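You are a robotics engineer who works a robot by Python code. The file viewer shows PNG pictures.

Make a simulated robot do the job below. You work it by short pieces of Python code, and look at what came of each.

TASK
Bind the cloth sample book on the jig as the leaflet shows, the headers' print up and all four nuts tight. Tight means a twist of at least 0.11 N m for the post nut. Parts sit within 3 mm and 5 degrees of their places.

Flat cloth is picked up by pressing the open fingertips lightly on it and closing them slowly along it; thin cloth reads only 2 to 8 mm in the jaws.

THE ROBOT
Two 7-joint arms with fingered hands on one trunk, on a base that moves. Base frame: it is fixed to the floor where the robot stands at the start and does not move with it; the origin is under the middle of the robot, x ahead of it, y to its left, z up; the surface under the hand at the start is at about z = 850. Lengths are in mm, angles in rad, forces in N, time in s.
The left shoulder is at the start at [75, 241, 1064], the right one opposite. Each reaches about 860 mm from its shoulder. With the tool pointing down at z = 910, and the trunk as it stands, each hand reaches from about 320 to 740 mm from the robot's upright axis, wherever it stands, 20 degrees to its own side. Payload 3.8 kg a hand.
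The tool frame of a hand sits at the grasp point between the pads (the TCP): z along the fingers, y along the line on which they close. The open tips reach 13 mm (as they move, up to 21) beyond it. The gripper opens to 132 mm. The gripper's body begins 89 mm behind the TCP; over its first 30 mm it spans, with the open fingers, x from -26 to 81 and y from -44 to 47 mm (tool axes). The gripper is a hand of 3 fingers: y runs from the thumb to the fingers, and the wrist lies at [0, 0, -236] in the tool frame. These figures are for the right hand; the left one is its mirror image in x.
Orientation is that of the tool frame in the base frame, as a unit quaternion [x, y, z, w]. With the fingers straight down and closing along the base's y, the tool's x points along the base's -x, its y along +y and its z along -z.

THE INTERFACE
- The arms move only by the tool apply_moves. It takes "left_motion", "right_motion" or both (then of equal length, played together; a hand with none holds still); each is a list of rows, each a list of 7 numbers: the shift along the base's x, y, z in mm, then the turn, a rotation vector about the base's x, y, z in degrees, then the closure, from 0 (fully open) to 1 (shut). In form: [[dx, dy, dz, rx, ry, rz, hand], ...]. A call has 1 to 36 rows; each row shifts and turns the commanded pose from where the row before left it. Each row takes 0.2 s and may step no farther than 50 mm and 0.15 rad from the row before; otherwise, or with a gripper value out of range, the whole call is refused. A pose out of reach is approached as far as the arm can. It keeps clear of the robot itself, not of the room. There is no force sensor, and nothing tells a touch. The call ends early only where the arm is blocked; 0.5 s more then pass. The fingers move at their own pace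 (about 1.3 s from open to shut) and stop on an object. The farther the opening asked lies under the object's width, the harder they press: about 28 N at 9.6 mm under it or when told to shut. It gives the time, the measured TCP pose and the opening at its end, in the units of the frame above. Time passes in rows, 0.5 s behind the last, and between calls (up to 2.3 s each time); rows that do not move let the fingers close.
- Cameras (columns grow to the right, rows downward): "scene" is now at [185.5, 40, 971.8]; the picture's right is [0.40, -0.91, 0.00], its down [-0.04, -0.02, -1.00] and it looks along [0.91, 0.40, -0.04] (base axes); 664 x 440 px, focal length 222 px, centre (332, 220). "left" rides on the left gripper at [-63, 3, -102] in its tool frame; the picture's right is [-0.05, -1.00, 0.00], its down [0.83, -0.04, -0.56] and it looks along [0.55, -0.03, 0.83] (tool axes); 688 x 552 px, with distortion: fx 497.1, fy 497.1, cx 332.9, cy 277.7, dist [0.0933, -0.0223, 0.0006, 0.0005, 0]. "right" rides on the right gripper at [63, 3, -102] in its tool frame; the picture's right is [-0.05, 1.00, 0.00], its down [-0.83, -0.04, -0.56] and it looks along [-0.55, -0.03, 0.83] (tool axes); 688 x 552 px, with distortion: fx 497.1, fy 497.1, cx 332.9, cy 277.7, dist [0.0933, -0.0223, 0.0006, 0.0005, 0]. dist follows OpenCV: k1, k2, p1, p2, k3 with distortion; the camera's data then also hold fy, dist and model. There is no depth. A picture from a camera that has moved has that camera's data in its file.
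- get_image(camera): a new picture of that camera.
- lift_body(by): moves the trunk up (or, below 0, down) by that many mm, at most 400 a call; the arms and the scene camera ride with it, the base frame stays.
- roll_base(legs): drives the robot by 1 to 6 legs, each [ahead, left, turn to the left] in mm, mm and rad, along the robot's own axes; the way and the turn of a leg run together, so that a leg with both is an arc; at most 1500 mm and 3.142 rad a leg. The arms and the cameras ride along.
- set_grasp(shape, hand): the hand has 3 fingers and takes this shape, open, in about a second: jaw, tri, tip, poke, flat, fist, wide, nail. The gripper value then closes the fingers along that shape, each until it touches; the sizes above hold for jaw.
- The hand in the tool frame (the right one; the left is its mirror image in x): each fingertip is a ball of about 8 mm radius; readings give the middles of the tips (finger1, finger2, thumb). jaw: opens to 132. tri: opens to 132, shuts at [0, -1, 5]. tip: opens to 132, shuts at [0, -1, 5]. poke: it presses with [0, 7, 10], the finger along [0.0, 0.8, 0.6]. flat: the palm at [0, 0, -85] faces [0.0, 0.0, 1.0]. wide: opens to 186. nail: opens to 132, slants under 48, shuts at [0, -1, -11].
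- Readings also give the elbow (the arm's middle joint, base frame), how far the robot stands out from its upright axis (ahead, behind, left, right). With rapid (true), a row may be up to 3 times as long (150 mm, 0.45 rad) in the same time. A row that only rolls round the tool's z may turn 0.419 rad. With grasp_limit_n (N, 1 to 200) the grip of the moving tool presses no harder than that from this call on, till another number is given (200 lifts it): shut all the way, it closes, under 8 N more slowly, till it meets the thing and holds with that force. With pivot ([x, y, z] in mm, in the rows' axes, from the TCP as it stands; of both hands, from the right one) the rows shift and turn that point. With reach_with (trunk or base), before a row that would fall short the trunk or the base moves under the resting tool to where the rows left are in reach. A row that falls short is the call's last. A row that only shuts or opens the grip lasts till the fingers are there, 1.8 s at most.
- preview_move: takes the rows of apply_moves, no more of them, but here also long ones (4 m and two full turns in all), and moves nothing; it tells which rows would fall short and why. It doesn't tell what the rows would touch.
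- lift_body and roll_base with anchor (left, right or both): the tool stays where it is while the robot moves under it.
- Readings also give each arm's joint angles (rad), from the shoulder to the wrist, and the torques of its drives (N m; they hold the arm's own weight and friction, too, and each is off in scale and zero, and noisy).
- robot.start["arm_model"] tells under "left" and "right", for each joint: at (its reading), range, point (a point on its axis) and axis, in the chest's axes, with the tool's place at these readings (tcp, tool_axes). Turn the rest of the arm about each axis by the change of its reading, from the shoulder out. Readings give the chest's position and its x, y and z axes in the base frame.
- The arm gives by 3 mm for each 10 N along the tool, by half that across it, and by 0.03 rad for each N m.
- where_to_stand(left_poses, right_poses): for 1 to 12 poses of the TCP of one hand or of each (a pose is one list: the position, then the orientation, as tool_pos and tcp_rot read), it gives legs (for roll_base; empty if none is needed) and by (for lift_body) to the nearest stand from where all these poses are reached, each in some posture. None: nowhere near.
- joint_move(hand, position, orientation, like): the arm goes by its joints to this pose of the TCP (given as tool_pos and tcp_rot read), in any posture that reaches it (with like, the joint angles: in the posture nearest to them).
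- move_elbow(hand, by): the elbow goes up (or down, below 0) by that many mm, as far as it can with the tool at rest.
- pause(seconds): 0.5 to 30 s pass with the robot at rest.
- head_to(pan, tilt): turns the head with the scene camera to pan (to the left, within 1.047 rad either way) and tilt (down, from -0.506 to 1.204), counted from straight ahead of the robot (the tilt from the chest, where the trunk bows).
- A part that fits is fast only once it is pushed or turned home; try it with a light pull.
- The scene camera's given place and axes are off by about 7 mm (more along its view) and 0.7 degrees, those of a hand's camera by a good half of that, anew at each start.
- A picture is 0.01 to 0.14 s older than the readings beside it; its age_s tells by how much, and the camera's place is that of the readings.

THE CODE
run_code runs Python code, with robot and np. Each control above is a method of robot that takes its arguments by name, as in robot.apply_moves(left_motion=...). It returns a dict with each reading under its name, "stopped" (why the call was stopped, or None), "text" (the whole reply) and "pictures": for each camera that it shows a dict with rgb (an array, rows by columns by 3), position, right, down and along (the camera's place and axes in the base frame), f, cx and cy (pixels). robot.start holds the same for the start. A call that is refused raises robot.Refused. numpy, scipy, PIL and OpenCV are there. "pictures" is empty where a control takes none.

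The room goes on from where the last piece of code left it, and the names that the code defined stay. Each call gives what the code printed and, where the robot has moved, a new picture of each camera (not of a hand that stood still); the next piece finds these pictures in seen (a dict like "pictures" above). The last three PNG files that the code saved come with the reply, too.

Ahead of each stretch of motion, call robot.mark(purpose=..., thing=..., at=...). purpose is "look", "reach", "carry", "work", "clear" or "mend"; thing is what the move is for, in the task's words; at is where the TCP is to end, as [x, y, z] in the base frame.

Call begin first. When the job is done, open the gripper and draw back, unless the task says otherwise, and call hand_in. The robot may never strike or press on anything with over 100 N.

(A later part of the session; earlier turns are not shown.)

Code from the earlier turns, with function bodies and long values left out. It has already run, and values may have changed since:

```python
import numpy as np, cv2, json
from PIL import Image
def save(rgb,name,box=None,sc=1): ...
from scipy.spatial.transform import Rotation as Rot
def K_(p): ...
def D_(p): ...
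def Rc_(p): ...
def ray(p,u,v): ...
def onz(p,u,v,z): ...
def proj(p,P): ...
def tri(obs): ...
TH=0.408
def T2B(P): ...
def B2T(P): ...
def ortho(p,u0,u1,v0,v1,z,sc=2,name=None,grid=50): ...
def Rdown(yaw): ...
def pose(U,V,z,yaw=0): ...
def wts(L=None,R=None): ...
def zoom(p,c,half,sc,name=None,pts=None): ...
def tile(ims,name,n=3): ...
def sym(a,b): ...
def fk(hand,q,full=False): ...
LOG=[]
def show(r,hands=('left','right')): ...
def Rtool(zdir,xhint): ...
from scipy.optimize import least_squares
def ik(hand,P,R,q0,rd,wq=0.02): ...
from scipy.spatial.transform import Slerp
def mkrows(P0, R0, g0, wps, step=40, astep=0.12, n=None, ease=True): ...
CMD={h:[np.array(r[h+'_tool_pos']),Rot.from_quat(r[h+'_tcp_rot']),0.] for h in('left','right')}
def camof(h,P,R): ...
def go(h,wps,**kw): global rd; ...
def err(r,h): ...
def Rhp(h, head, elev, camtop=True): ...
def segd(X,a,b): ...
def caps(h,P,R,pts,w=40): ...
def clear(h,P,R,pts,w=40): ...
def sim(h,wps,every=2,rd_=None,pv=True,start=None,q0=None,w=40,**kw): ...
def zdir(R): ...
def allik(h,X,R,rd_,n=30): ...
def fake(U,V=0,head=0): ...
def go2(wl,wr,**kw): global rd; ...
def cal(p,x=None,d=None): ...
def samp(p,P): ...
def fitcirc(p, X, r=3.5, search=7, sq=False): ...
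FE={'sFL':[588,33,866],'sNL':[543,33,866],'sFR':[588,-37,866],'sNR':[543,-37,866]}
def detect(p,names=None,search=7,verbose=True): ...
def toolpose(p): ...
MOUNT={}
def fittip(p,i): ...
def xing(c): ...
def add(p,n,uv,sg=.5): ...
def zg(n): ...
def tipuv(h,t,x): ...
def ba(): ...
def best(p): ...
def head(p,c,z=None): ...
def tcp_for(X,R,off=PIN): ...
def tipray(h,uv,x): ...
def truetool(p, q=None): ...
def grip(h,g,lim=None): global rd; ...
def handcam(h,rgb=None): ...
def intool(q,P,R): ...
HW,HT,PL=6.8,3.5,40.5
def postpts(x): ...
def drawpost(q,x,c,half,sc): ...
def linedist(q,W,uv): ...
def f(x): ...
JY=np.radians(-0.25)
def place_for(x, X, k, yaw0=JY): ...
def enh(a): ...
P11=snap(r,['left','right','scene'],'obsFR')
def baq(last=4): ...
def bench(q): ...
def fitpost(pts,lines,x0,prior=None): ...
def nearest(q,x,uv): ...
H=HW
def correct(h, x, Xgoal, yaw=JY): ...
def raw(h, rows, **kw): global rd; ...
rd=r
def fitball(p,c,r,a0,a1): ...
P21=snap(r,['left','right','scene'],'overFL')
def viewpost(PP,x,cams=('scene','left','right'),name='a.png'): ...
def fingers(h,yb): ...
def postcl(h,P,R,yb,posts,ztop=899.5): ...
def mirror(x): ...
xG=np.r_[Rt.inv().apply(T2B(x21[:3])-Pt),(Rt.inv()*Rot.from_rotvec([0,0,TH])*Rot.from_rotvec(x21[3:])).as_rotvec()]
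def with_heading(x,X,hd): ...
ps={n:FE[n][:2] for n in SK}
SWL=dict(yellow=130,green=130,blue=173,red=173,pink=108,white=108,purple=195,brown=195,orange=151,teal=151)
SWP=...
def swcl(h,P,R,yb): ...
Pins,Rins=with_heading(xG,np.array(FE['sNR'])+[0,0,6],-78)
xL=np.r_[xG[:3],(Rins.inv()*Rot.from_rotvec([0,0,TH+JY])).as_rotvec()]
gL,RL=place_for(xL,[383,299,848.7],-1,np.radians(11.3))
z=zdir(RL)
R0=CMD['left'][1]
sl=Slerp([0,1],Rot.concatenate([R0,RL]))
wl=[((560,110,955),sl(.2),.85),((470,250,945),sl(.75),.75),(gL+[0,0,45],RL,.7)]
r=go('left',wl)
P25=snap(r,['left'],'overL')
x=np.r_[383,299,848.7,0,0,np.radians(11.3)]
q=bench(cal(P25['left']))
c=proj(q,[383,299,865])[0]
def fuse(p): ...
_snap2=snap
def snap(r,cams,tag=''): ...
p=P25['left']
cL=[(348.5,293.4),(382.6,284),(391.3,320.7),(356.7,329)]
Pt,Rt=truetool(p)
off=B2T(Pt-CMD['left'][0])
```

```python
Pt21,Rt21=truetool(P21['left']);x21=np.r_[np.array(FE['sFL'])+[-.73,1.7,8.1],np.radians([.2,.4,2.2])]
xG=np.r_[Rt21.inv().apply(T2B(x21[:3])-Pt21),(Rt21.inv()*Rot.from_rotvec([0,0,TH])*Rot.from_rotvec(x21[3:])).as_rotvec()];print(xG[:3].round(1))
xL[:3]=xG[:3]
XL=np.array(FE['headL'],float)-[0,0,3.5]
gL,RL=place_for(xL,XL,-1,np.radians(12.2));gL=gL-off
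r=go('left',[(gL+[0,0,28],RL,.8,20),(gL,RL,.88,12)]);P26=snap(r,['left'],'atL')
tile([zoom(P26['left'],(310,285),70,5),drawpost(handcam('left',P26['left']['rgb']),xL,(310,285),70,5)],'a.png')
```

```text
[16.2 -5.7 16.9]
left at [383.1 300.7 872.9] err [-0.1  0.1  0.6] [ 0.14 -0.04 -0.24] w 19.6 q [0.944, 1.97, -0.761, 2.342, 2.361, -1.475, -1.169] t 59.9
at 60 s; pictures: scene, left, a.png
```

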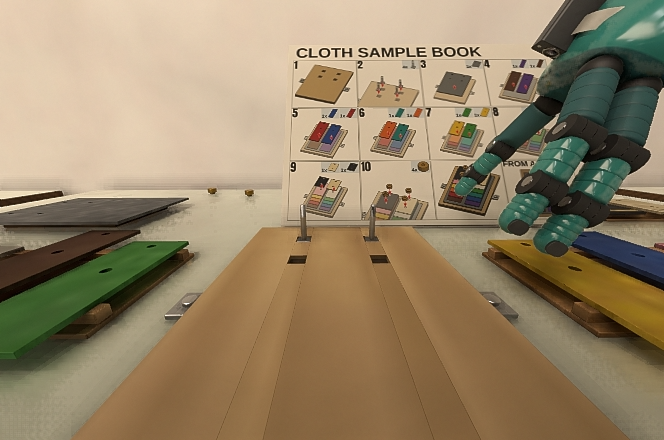

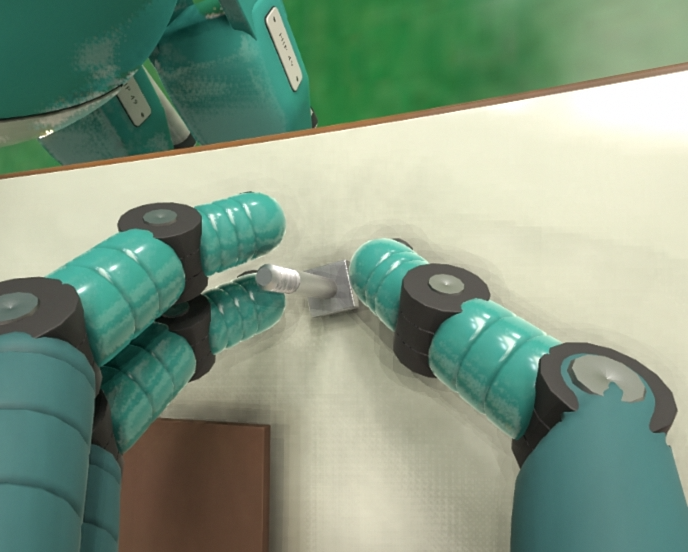

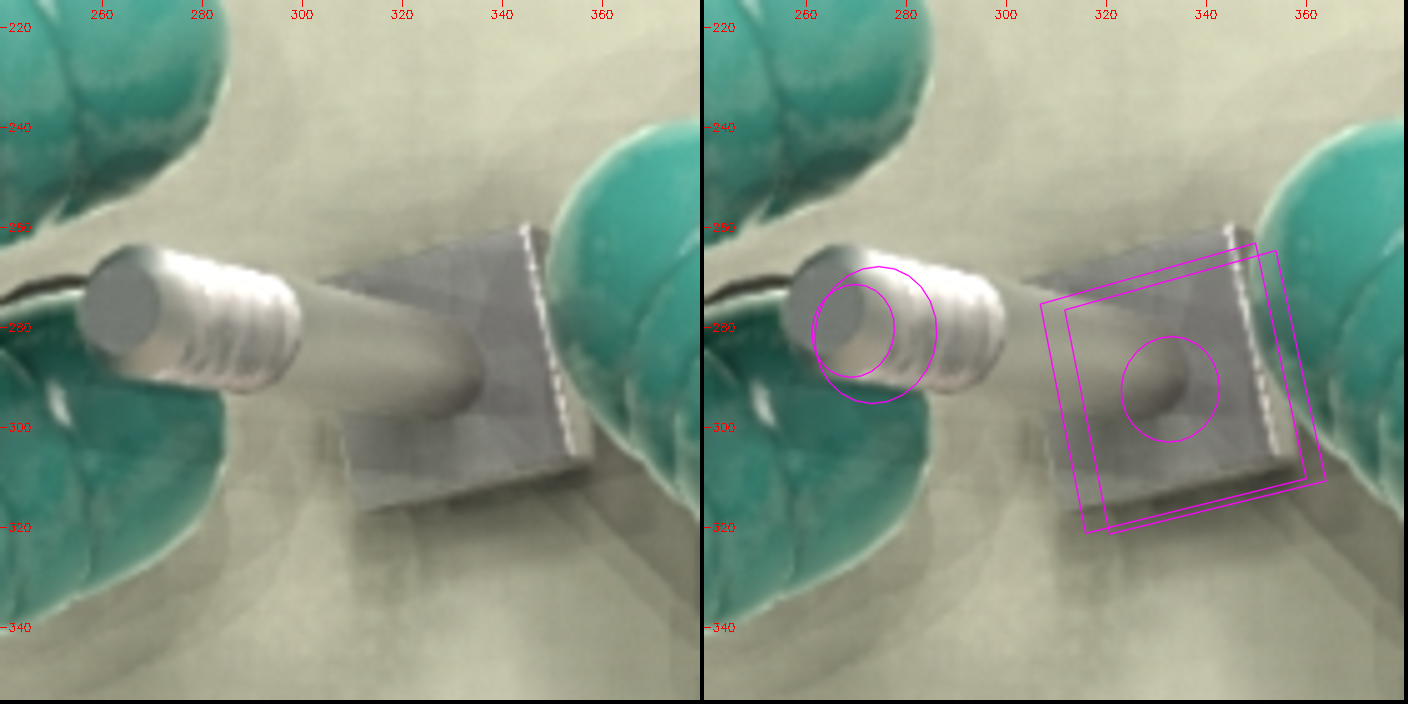

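```python
def fresh(cams,tag=''):
    d=dict(rd);d['pictures']={};return snap(d,cams,tag)
P27=fresh(['left'],'atL2')
tile([zoom(P27['left'],(310,285),70,5),drawpost(handcam('left',P27['left']['rgb']),xL,(310,285),70,5)],'a.png');print(P27['left']['pos0']-P26['left']['pos0'])
```

```text
[0. 0. 0.]
at 60 s; pictures: a.png
```

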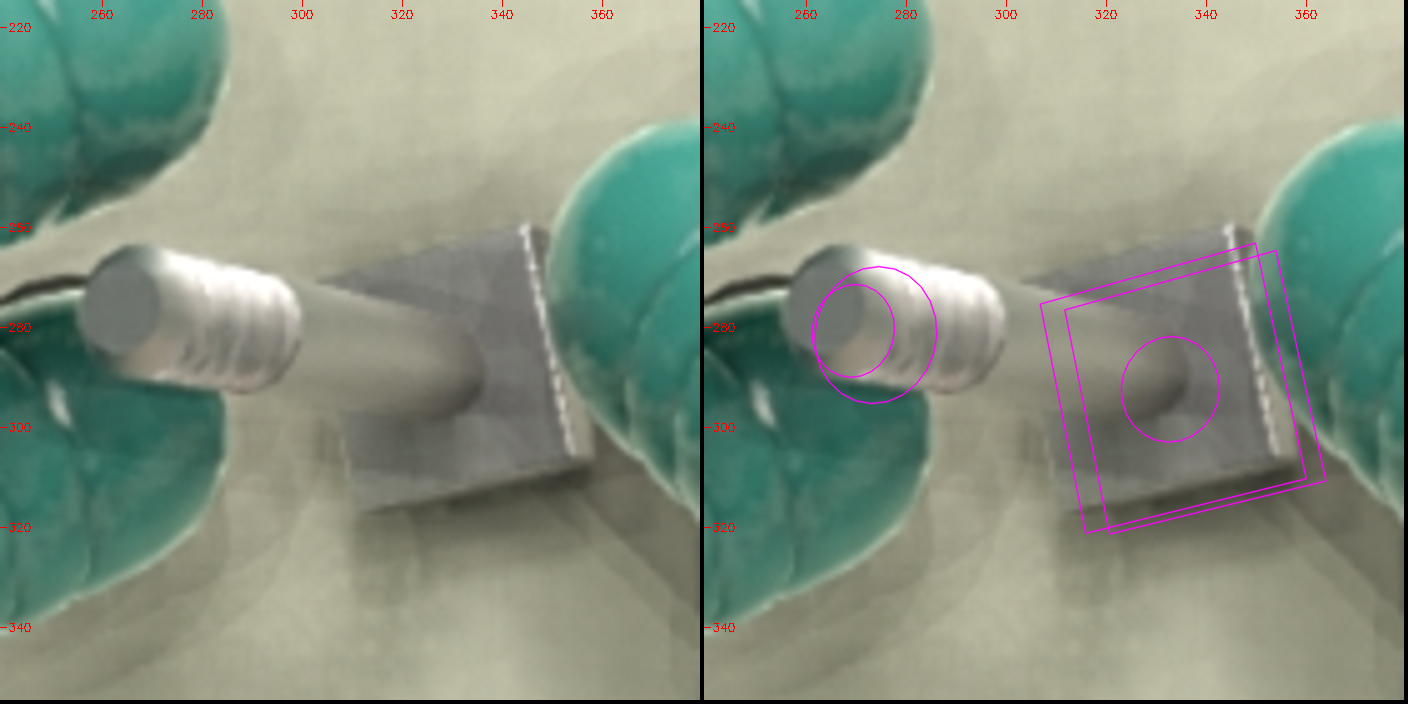

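```python
hc=handcam('left')
def posfit(hc,x0,obs):
    def f(t):
        W=postpts(np.r_[t,x0[3:]]);return np.concatenate([proj(hc,W(v))[0]-uv for v,uv in obs]+[(t-x0[:3])/4])
    o=least_squares(f,x0[:3]);print('res',o.fun.round(1));return o.x
W=postpts(xL);cs=[[a*H,b*H,HT] for a in(1,-1) for b in(1,-1)]
def match(hc,x,uvs):
    P=proj(hc,postpts(x)(cs));return [(cs[np.linalg.norm(P-uv,axis=1).argmin()],uv) for uv in uvs]
t=posfit(hc,xL,match(hc,xL,[(344.8,259.3),(354.3,305.8),(310.7,316.6),(302.3,271)])+[([0,0,PL],(263.6,275.6))])
d=B2T(CMD['left'][1].apply(t-xL[:3]));print(t,d);d[2]=np.clip(d[2],-1,1)
r=raw('left',[list(d)+[0,0,0,.88],[0,0,0,0,0,0,.88]])
r=grip('left',1.0,7);P28=snap(r,['left'],'gripL')
tile([zoom(P28['left'],(310,285),70,5),drawpost(handcam('left',P28['left']['rgb']),xL,(310,285),70,5)],'a.png')
```

```text
res [-0.2 -0.1  0.2 -0.   0.3  0.1 -0.2  0.4 -0.1 -0.3 -0.   0.3  0.5]
[16.0944559  -4.3459326  18.70005709] [-1.27569568 -1.78429143 -0.69278227]
left at [381.9 298.9 871.7] err [-0.   0.1  0.1] [ 0.14 -0.04 -0.24] w 15.0 q [0.942, 1.97, -0.763, 2.353, 2.358, -1.468, -1.162] t 60.8
left at [382.1 298.9 871.7] err [0.1 0.1 0.1] [ 0.14 -0.04 -0.24] w 0.0 q [0.942, 1.97, -0.763, 2.351, 2.358, -1.468, -1.162] t 61.9
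[[-11.8, 5.2, 4.1], [12.6, 8.5, 4.7], [0.0, -7.0, 4.6]]
at 62 s; pictures: scene, left, a.png
```

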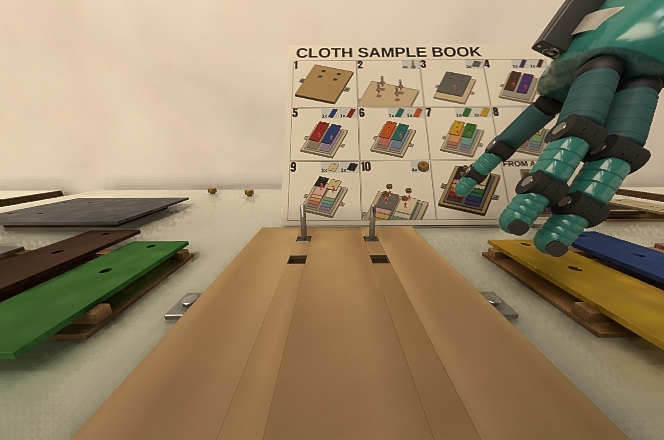

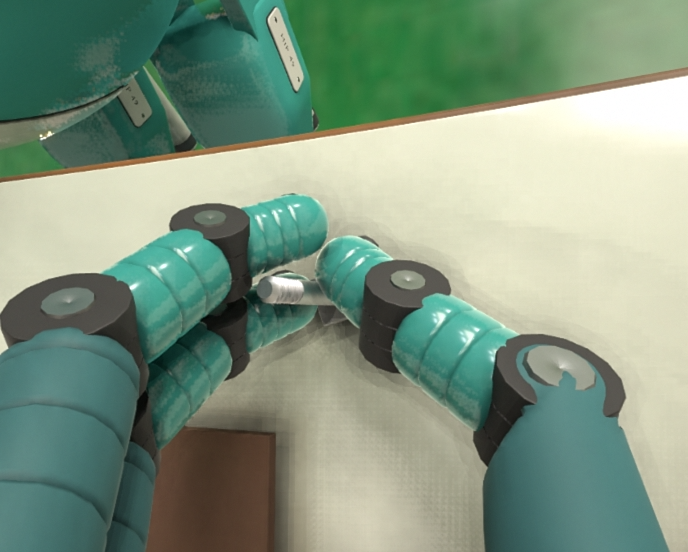

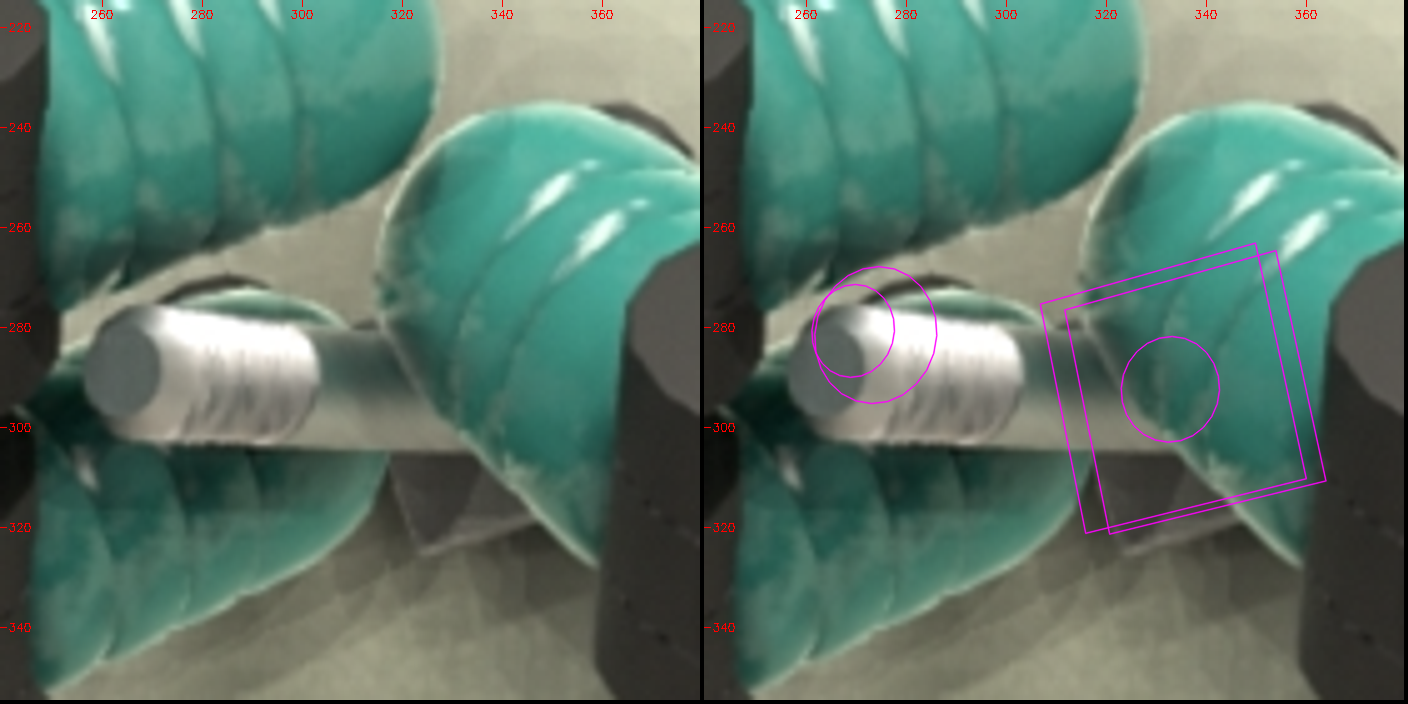

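```python
robot.mark(purpose="carry",thing="post",at=list(T2B([543,-34,885])))
r=raw('left',[[0,0,2,0,0,0,1],[0,0,3,0,0,0,1]]);print(r['left_fingertips']);P29=snap(r,['left'],'liftL')
tile([zoom(P28['left'],(310,285),70,5),zoom(P29['left'],(310,285),70,5)],'a.png')
```

```text
left at [381.1 301.5 876.4] err [-0.9  2.7 -0.2] [ 0.14 -0.04 -0.24] w 0.0 q [0.949, 1.981, -0.756, 2.353, 2.372, -1.475, -1.164] t 62.6
[[-11.7, 3.7, 2.8], [12.6, 8.5, 4.7], [-0.4, -7.3, 2.8]]
at 63 s; pictures: scene, left, a.png
```

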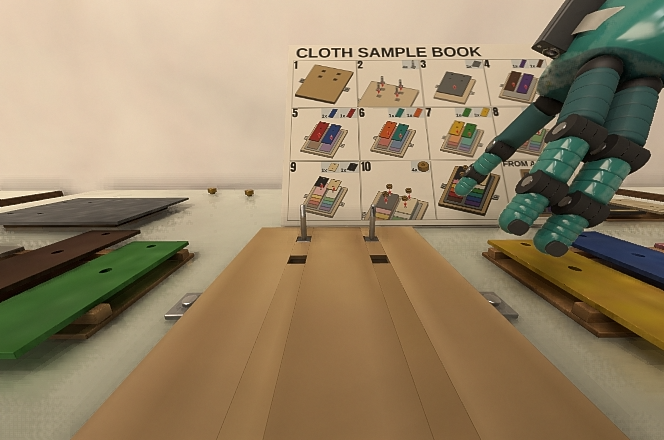

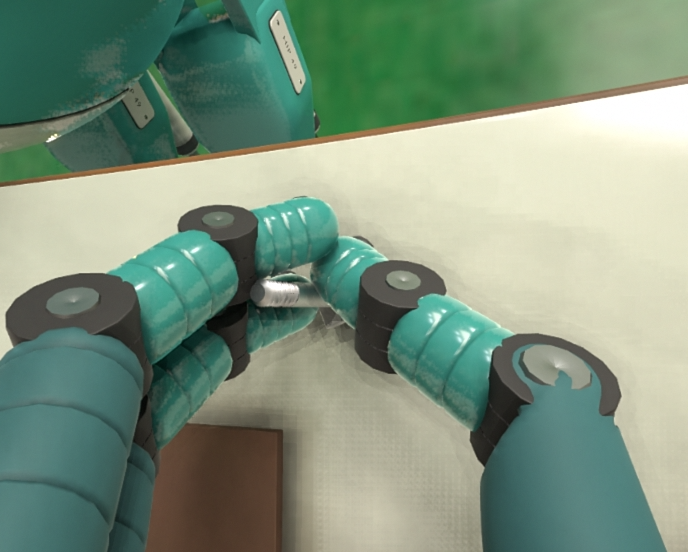

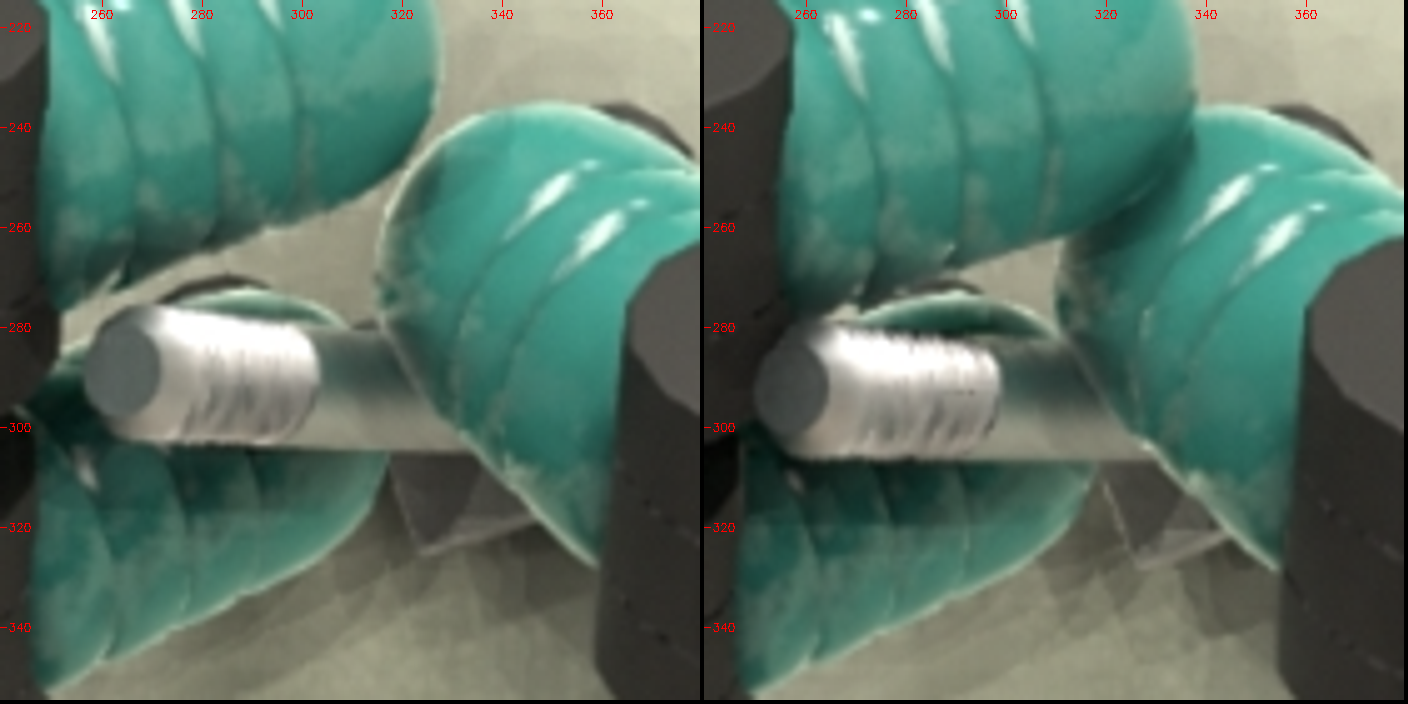

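```python
r=robot.pause(seconds=1.5);rd=r;print(r['left_fingertips'],r['left_grip_width']);P30=snap(r,['left'],'liftL2')
tile([zoom(P29['left'],(310,285),70,5),zoom(P30['left'],(310,285),70,5)],'a.png')
```

```text
[[-11.7, 3.7, 2.8], [12.6, 8.5, 4.7], [-0.4, -7.3, 2.8]] 0.0
at 64 s; pictures: scene, a.png
```

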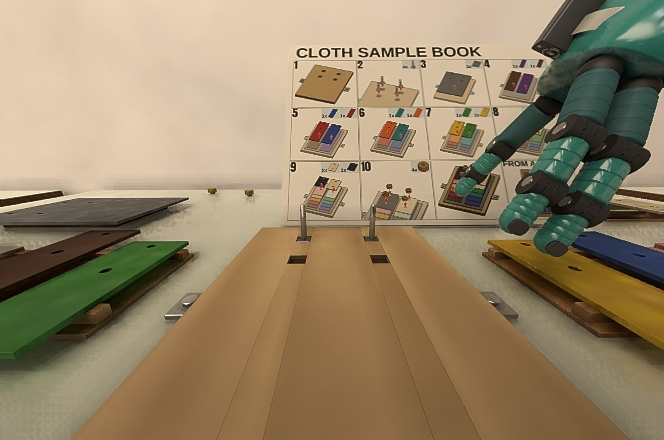

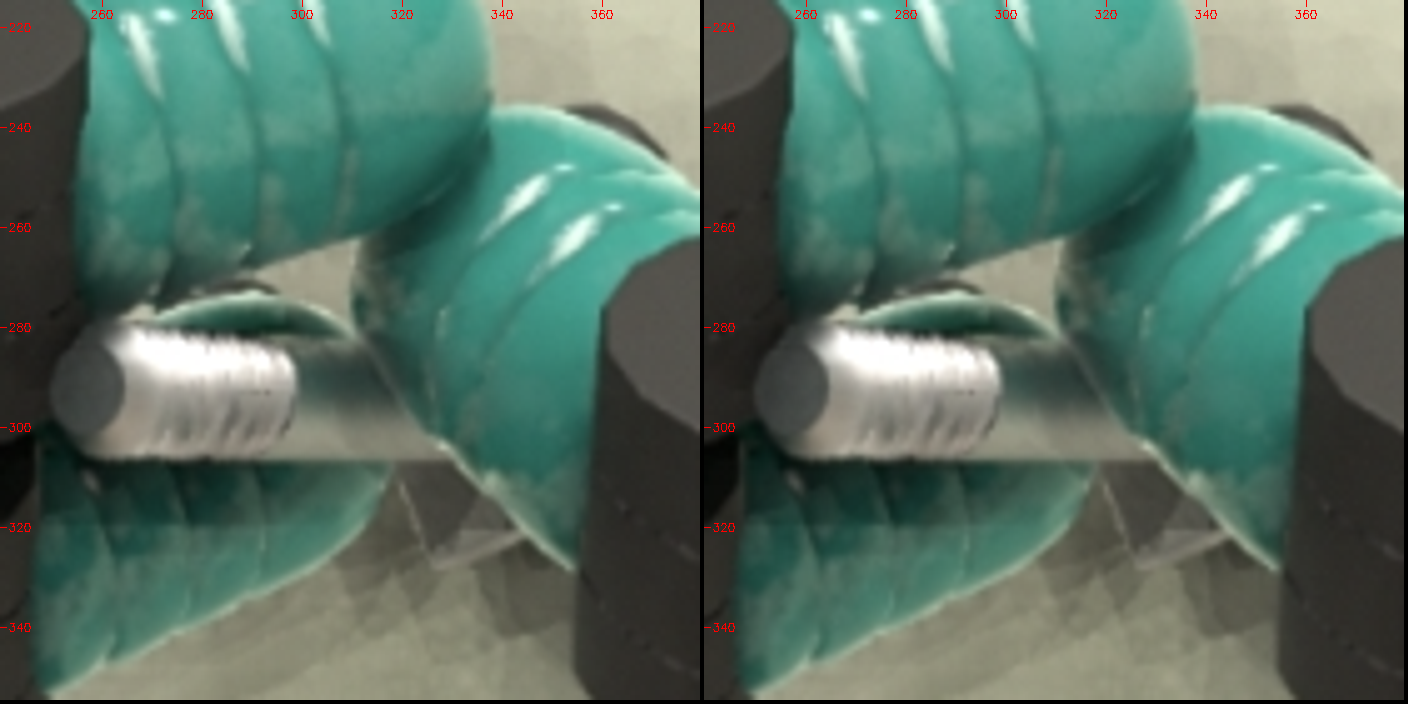

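```python
def edgedist(q,W,a,b,uv):
    A,B=proj(q,W([a,b]));n=np.array([B[1]-A[1],A[0]-B[0]]);return (np.array(uv)-A)@n/np.linalg.norm(n)
def fitpost(pts,lines,x0,prior=None,edges=()):
    def f(x):
        W=postpts(x);o=[]
        for q,v,uv,sg in pts: o+=list((proj(q,W(v))[0]-uv)/sg)
        for q,uv in lines: o.append((linedist(q,W,uv)-2.87)/.1)
        for q,a,b,uv in edges: o.append(edgedist(q,W,a,b,uv)/.5)
        if prior is not None: o+=list((x-x0)/prior)
        return np.array(o)
    o=least_squares(f,x0);print('res',o.fun.round(1));return o.x
hc=handcam('left',P30['left']['rgb']);P_=proj(hc,postpts(xL)(cs));print(P_.round())
c0=match(hc,xL,[(326.6,328.5)])[0][0];ca=match(hc,xL,[(307,276)])[0][0];cb=match(hc,xL,[(362,310)])[0][0]
xL2=fitpost([(hc,[0,0,PL],(257.5,292.7),.5),(hc,c0,(326.6,328.5),.5)],[(hc,uv) for uv in[(275,280.8),(308,282.3),(264,306.5),(330,307)]],xL,np.array([1.5,3,1.5,.3,.3,.3]),[(hc,c0,ca,(319.3,311)),(hc,c0,cb,(343,322.3))])
print(xL2[:3].round(1),Rot.from_rotvec(xL2[3:]).as_matrix().T.round(2));Image.fromarray(drawpost(hc,xL2,(310,285),70,5)).save('a.png')
sk=np.array(FE['sNR'],float)
for k in range(4):
    P_,R_=place_for(xL2,sk+[0,0,7],k);z=zdir(R_);q,e,ea,pts=ik('left',T2B(P_),R_,np.array(P11['left']['rd']['left_joint angles']),rd)
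    print(k,P_.round(1),'head',np.degrees(np.arctan2(z[1],z[0])).round(),'el',np.degrees(np.arcsin(-z[2])).round(),postcl('left',P_-[0,0,11],R_,15,[ps['sFR'],ps['sFL']]),q.round(2),round(e,1))
```

```text
[[316. 321.]
 [307. 275.]
 [360. 310.]
 [350. 263.]]
res [ 0.2 -0.2 -0.2  0.7 -0.8  2.8  0.4  0.2  1.2 -2.1 -0.9 -0.6 -2.4 -0.4
  0.8 -0.1]
[14.8 -7.5 13.2] [[ 0.61  0.78  0.11]
 [ 0.6  -0.37 -0.71]
 [-0.51  0.5  -0.7 ]]
0 [541.8 -37.1 890.2] head -81.0 el 44.0 (np.float64(5.5), np.float64(860.6)) [ 1.54  1.05 -1.02  2.46  1.19 -0.95  1.18] 0.0
1 [548.9 -39.5 890.2] head 9.0 el 44.0 (np.float64(15.6), np.float64(860.6)) [ 2.03  0.39 -1.34  2.26  1.03 -2.01  3.  ] 22.6
2 [551.3 -32.4 890.2] head 99.0 el 44.0 (np.float64(9.1), np.float64(860.6)) [ 0.56 -0.4  -0.84  1.94 -1.47 -2.01  2.36] 91.8
3 [544.2 -30.  890.2] head -171.0 el 44.0 (np.float64(7.9), np.float64(860.6)) [ 1.63  0.46 -0.83  1.48  2.   -1.95 -0.68] 0.0
at 64 s; pictures: a.png
```

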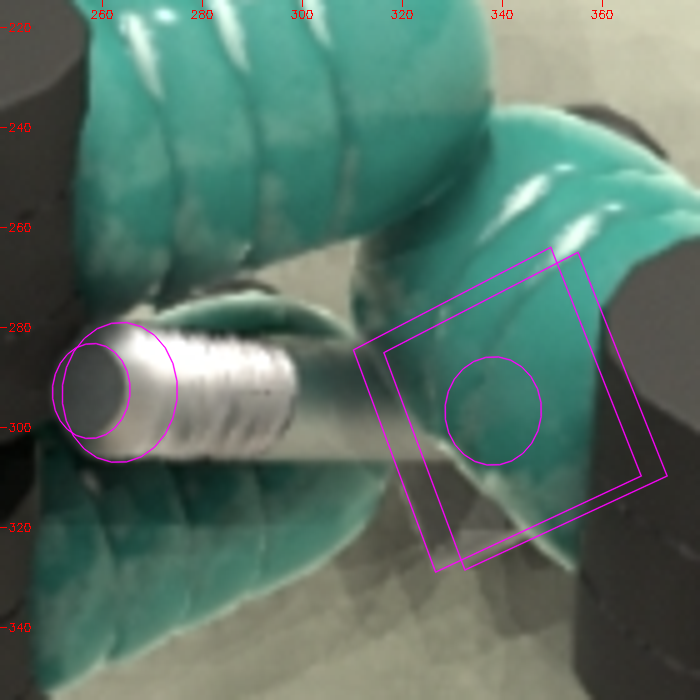

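```python
xL2=fitpost([(hc,[0,0,PL],(257.5,292.7),.5),(hc,c0,(326.6,328.5),.5)],[(hc,uv) for uv in[(275,280.8),(264,306.5),(330,307)]],xL,np.array([1,3,.7,.3,.3,.3]),[(hc,c0,ca,(319.3,311)),(hc,c0,cb,(343,322.3))])
print(xL2[:3].round(1))
P_,R_=place_for(xL2,sk+[0,0,9],0);R0=CMD['left'][1];g0=B2T(CMD['left'][0]);sl=Slerp([0,1],Rot.concatenate([R0,R_]))
wl=[(g0+[8,-6,30],sl(.04),1.,20),((470,220,920),sl(.4),1.),((515,80,915),sl(.85),1.),(P_+[-3,12,10],R_,1.),(P_,R_,1.,15)]
_,P,R,q=sim('left',wl,3,w=6,step=35,astep=.1)
print([postcl('left',B2T(P[i]),R[i],8,[ps['sFR'],ps['sFL']])[0] for i in range(len(P))])
```

```text
res [ 0.2  0.1 -0.2  0.8  0.8  0.9 -1.   1.2 -2.3  0.8 -0.6 -1.5 -0.3  0.8
 -0.2]
[17.  -7.6 15.8]
0 [382. 299. 877.] [ 0.95  1.97 -0.76  2.35  2.37 -1.47 -1.16] 0.0 0.0 elb [ 325.  542. 1171.] wr [ 532.  367. 1046.] [(28, 'fing-table'), (43, 'fing-table')]
3 [400. 285. 911.] [ 1.    2.04 -0.72  2.33  2.51 -1.46 -1.11] 0.0 0.0 elb [ 313.  536. 1192.] wr [ 539.  374. 1081.] [(62, 'fing-table'), (78, 'fing-table')]
6 [461. 232. 920.] [ 1.06  1.89 -0.66  2.26  2.54 -1.33 -0.78] 0.0 0.0 elb [ 339.  544. 1156.] wr [ 565.  360. 1090.] [(70, 'fing-table'), (87, 'fing-table')]
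9 [492. 167. 919.] [ 1.11  1.8  -0.65  2.36  2.43 -1.04 -0.4 ] 0.0 0.0 elb [ 359.  545. 1133.] wr [ 551.  321. 1088.] [(68, 'fing-table'), (87, 'fing-table')]
12 [514.  86. 915.] [ 1.29  1.58 -0.75  2.51  1.96 -0.8   0.33] 0.0 0.0 elb [ 412.  531. 1090.] wr [ 523.  254. 1081.] [(64, 'fing-table'), (84, 'fing-table')]
15 [535. -17. 907.] [ 1.32  0.99 -0.71  2.49  1.3  -1.14  1.03] 0.0 0.0 elb [512. 434. 969.] wr [ 513.  152. 1071.] [(54, 'fing-table'), (59, 'upper-table')]
17 [540. -36. 895.] [ 1.33  0.92 -0.77  2.47  1.19 -1.16  1.08] 0.0 0.0 elb [521. 413. 955.] wr [ 513.  133. 1058.] [(42, 'fing-table'), (45, 'upper-table')]
every row is in reach
left fingertips at the last pose, as now bent (base frame): [[510.0, 170.0, 902.0], [523.0, 188.0, 890.0], [505.0, 180.0, 890.0]]
[np.float64(279.3), np.float64(279.0), np.float64(274.9), np.float64(265.2), np.float64(246.8), np.float64(224.4), np.float64(201.4), np.float64(179.7), np.float64(158.2), np.float64(135.8), np.float64(112.6), np.float64(89.0), np.float64(66.0), np.float64(42.5), np.float64(31.2), np.float64(31.6), np.float64(18.8), np.float64(14.7)]
at 64 s; pictures: scene
```

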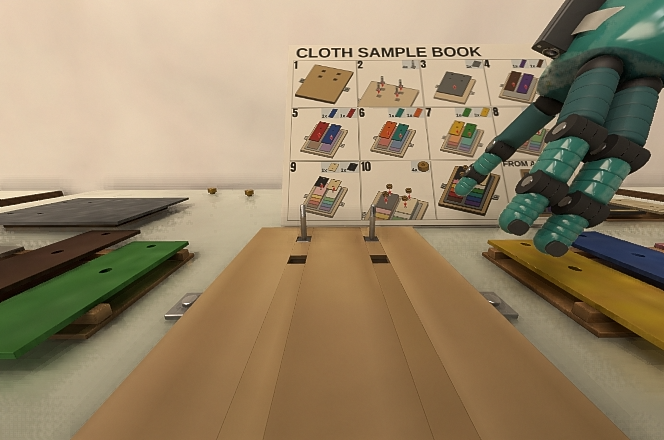

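```python
wl=[(g0+[8,-6,30],sl(.03),1.,20),((470,220,920),sl(.3),1.),((515,80,918),sl(.65),1.),(P_+[-3,12,10],sl(.95),1.),(P_,R_,1.,15)]
r=go('left',wl,step=35,astep=.1);print(r['left_fingertips'],B2T(r['left_elbow']));P31=snap(r,['left','right','scene'],'overNR')
for c in('left','right','scene'): detect(P31[c],['sNL','sNR'],3.5)
baq(3);x=np.r_[np.array(FE['sNR'],float)+[0,0,9],0,0,JY];viewpost(P31,x)
```

```text
left at [539.  -36.4 896.6] err [-1.  -0.1  1.4] [-0.13  0.04  0.1 ] w 0.0 q [1.552, 1.066, -1.005, 2.478, 1.199, -0.939, 1.182] t 67.6
[[-11.7, 3.7, 2.8], [12.0, 6.8, 5.8], [-0.2, -5.6, 3.1]] [ 531.85637491  429.96633179 1022.3       ]
63 left overNR 
64 right overNR sNR(546.5,-35.0 r7.31 e0.09)
65 scene overNR sNL(546.9,35.3 r7.33 e0.11) sNR(546.5,-34.7 r7.33 e0.10)
57 left overL 2 rms 0.03 d [ 0.54 -0.45 -0.04  0.02  0.03 -0.  ]
64 right overNR 1 rms 0.0 d [ 0.02  0.1  -0.   -0.01  0.    0.  ]
65 scene overNR 2 rms 0.03 d [ 0.    0.04  0.02 -0.   -0.   -0.01]
scene [ -5.96  -2.53 -10.16  -0.5   -0.23   0.15]
left [ 2.2  -4.01 -1.22  0.08  0.47  0.25]
right [-1.34  0.19  0.1  -0.12  0.44 -0.01]
{'nut': 863.69, 'head': 852.53, 'tip': 889.55, 'board': 866.0, 'jig': 862.65, 'hdr': 865.09, 'sw': 865.18} {'sFL': [591.81, 35.14], 'sNL': [546.73, 35.24], 'sFR': [591.59, -34.86], 'sNR': [546.53, -34.73]}
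at 68 s; pictures: scene, left, a.png
```

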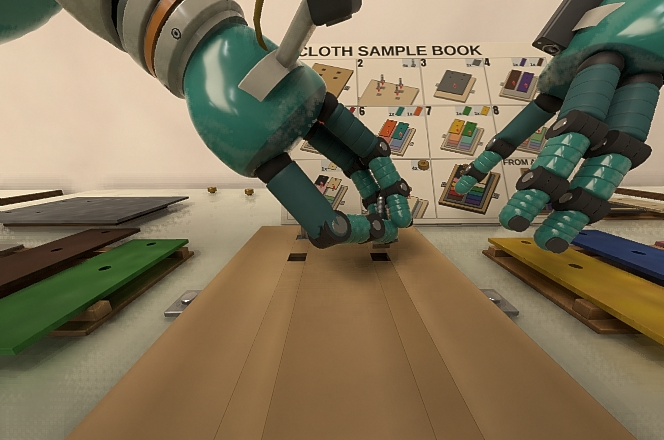

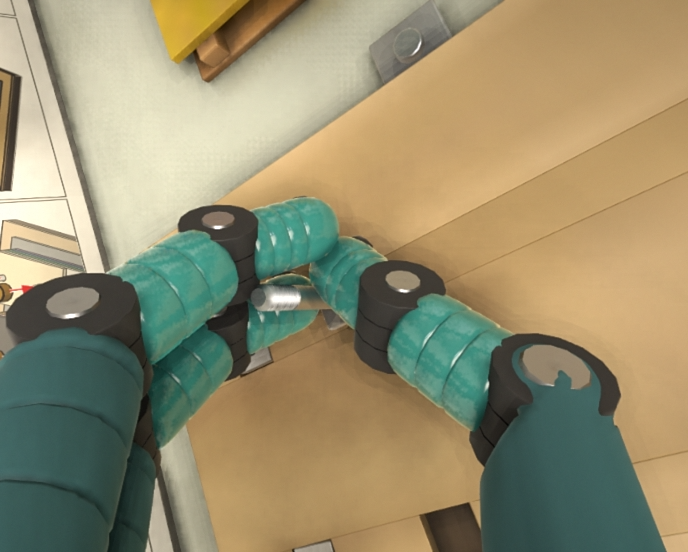

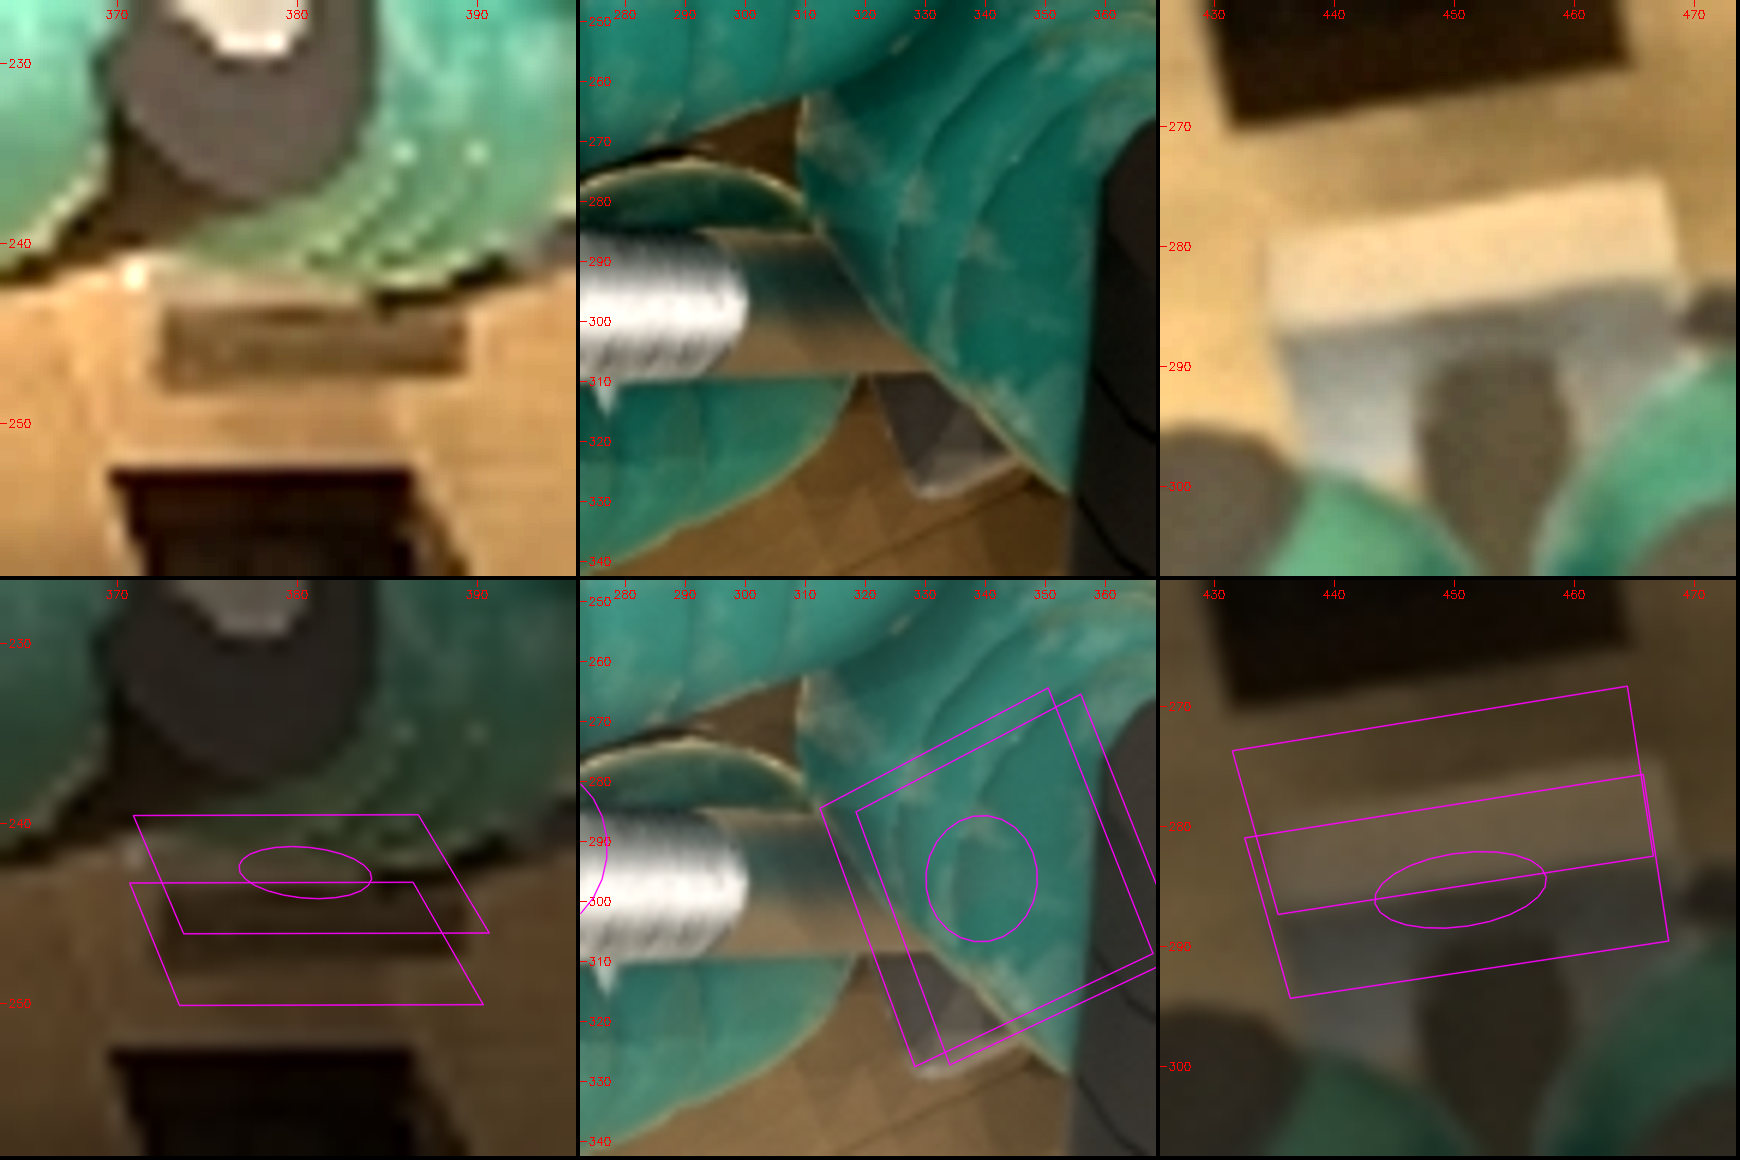

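```python
qr,qs,ql=[bench(best(P31[c])) for c in('right','scene','left')]
def fit3(mk,x0):
    # the holding hand's camera gets a free shift (prior 1 mm)
    def f(y):
        q=dict(ql);q['position']=ql['position']+y[6:];pts,lines=mk(q);W=postpts(y[:6]);o=list(y[6:]/1.)
        for qq,v,uv,sg in pts: o+=list((proj(qq,W(v))[0]-uv)/sg)
        for qq,uv in lines: o.append((linedist(qq,W,uv)-2.92)/.12)
        return np.array(o)
    o=least_squares(f,np.r_[x0,0,0,0]);print('res',o.fun.round(1));return o.x[:6]
zoom(P31['left'],(275,297),30,10,'b.png')
mk=lambda q:([(qr,[H,-H,0],(434.2,278.8),.4),(qr,[-H,-H,0],(467.3,274.0),.4),(qr,[H,-H,HT],(435,287.6),.4),(qr,[-H,-H,HT],(468.6,282.6),.4),
(qs,[-H,H,0],(372.3,248.2),.3),(qs,[-H,-H,0],(389.3,247.4),.3),(qs,[-H,H,HT],(372.3,243.8),.4),(qs,[-H,-H,HT],(389.3,243.3),.5),(q,[H,H,HT],(328.7,329.6),.6),(q,[0,0,PL],(257,297),1.2)],
[(qr,(446.6,294)),(qr,(459.7,294))]+[(q,uv) for uv in[(293,284.5),(311,284.8),(280,309.3),(331,308.5)]])
x=fit3(mk,x);sk=np.array(FE['sNR'],float);print((x[:3]-sk).round(2),np.degrees(x[3:]).round(1))
Pn,Rn=correct('left',x,sk+[0,0,1.2]);print(postcl('left',Pn-[0,0,5],Rn,8,[ps['sFR'],ps['sFL']]),postcl('left',Pn-[0,0,5],Rn,14,[ps['sFR'],ps['sFL']]))
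r=go('left',[(Pn+[0,0,3],Rn,1.),(Pn,Rn,1.)],n=3);P32=snap(r,['left','right','scene'],'overNR2')
for c in('right','scene'): detect(P32[c],['sNL'],3.5)
tile([enh(zoom(P32['scene'],(379,254),16,20)),enh(zoom(P31['scene'],(379,254),16,20)),enh(zoom(P32['right'],(448,268),27,12)),enh(zoom(P31['right'],(448,268),27,12))],'a.png',2)
```

```text
res [ 0.7  0.2 -0.4 -0.4  1.5 -0.4  1.6 -0.  -2.  -0.6 -1.2 -0.3 -1.2 -0.2
  0.5  0.1 -0.1  0.4  0.4 -0.1 -0.4  0.3 -0.6 -1.4 -2.6 -0.1  1.2 -0.3
  0.8]
[-0.62  1.19 11.29] [-1.   0.9 -0.5]
(np.float64(13.0), np.float64(864.7)) (np.float64(8.0), np.float64(861.5))
left at [541.6 -36.3 885.3] err [1.3 1.6 0.4] [-0.33  0.05 -0.01] w 0.0 q [1.538, 1.051, -1.026, 2.478, 1.152, -0.953, 1.187] t 68.6
67 right overNR2 
68 scene overNR2 sNL(546.9,35.2 r7.32 e0.09)
at 69 s; pictures: scene, left, b.png, a.png
```

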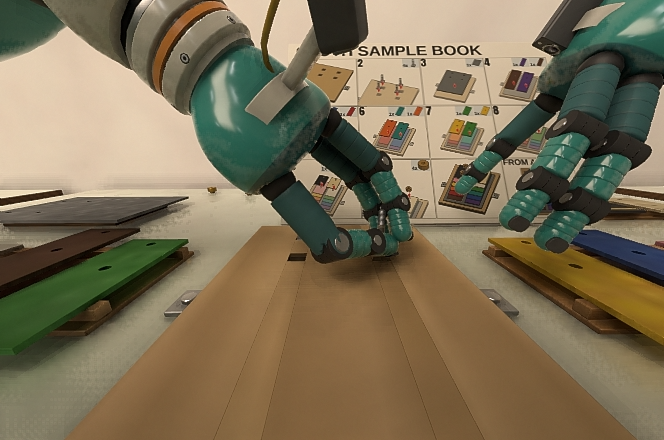

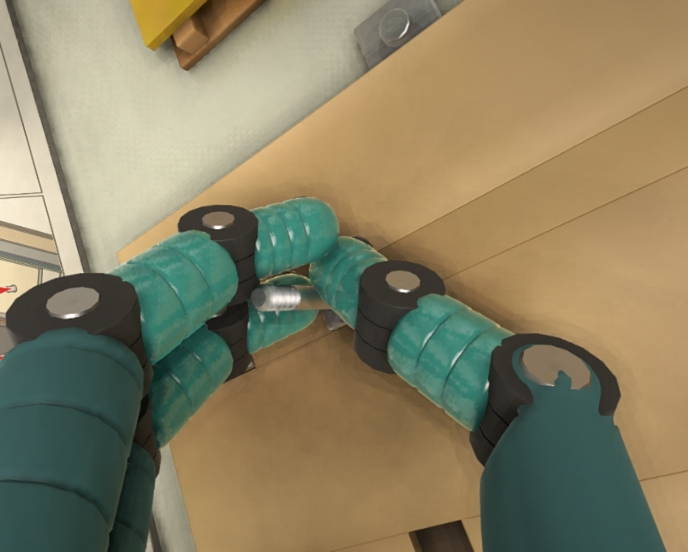

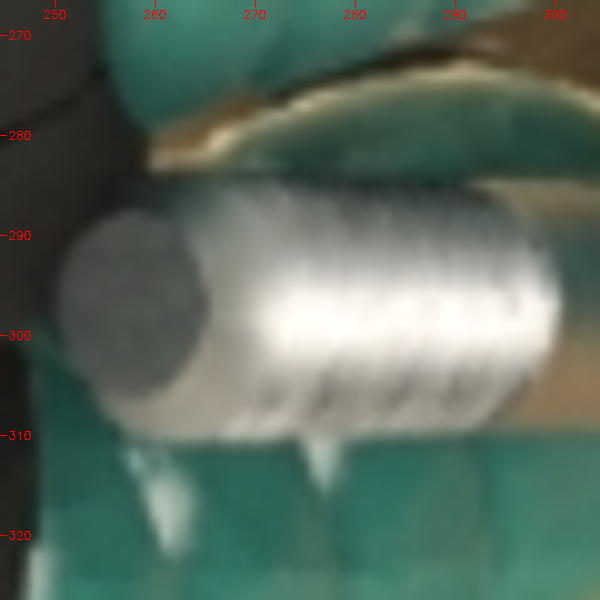

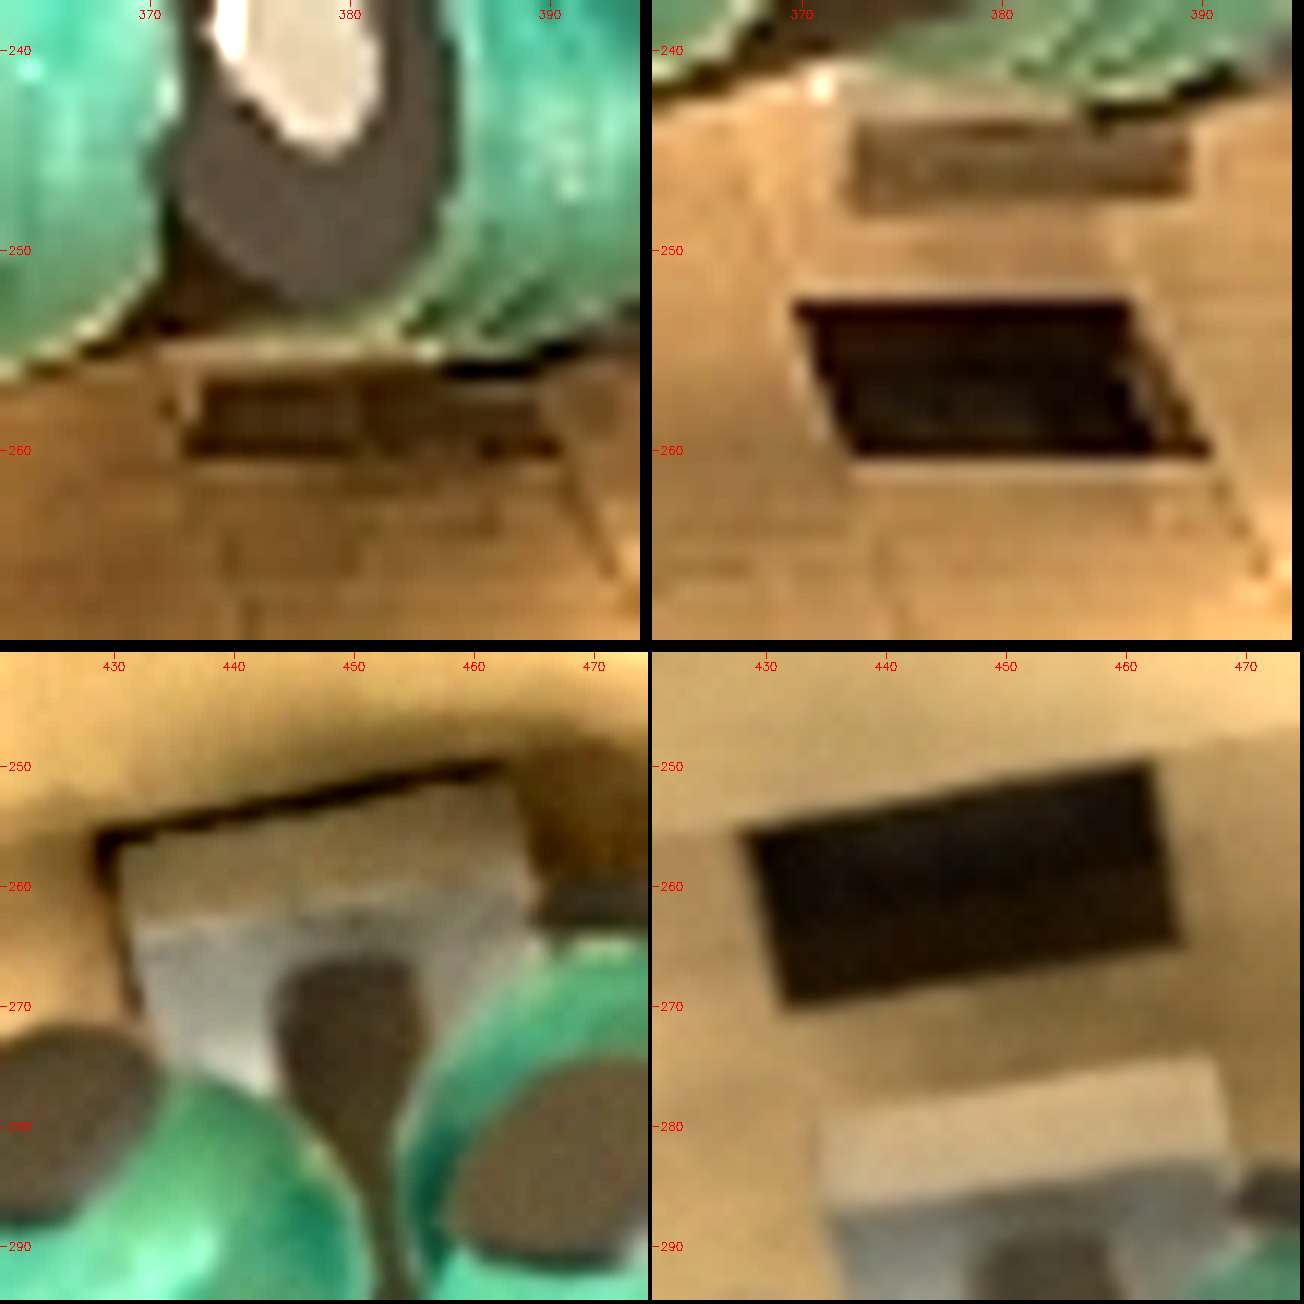

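```python
r=raw('left',[[.6,-.25,0,0,0,0,1],[0,0,0,0,0,0,1],[0,0,-1.2,0,0,0,1],[0,0,-1.3,0,0,0,1]]);P33=snap(r,['left','right','scene'],'inNR')
tile([enh(zoom(P33['scene'],(379,254),16,20)),zoom(P33['left'],(300,290),53,6),enh(zoom(P33['right'],(448,268),27,12)),zoom(P33['right'],(470,300),80,4)],'a.png',2)
```

```text
left at [541.2 -36.4 883.6] err [0.3 1.7 1.2] [-0.33  0.05 -0.01] w 0.0 q [1.532, 1.049, -1.028, 2.475, 1.147, -0.951, 1.182] t 69.8
at 70 s; pictures: scene, a.png
```

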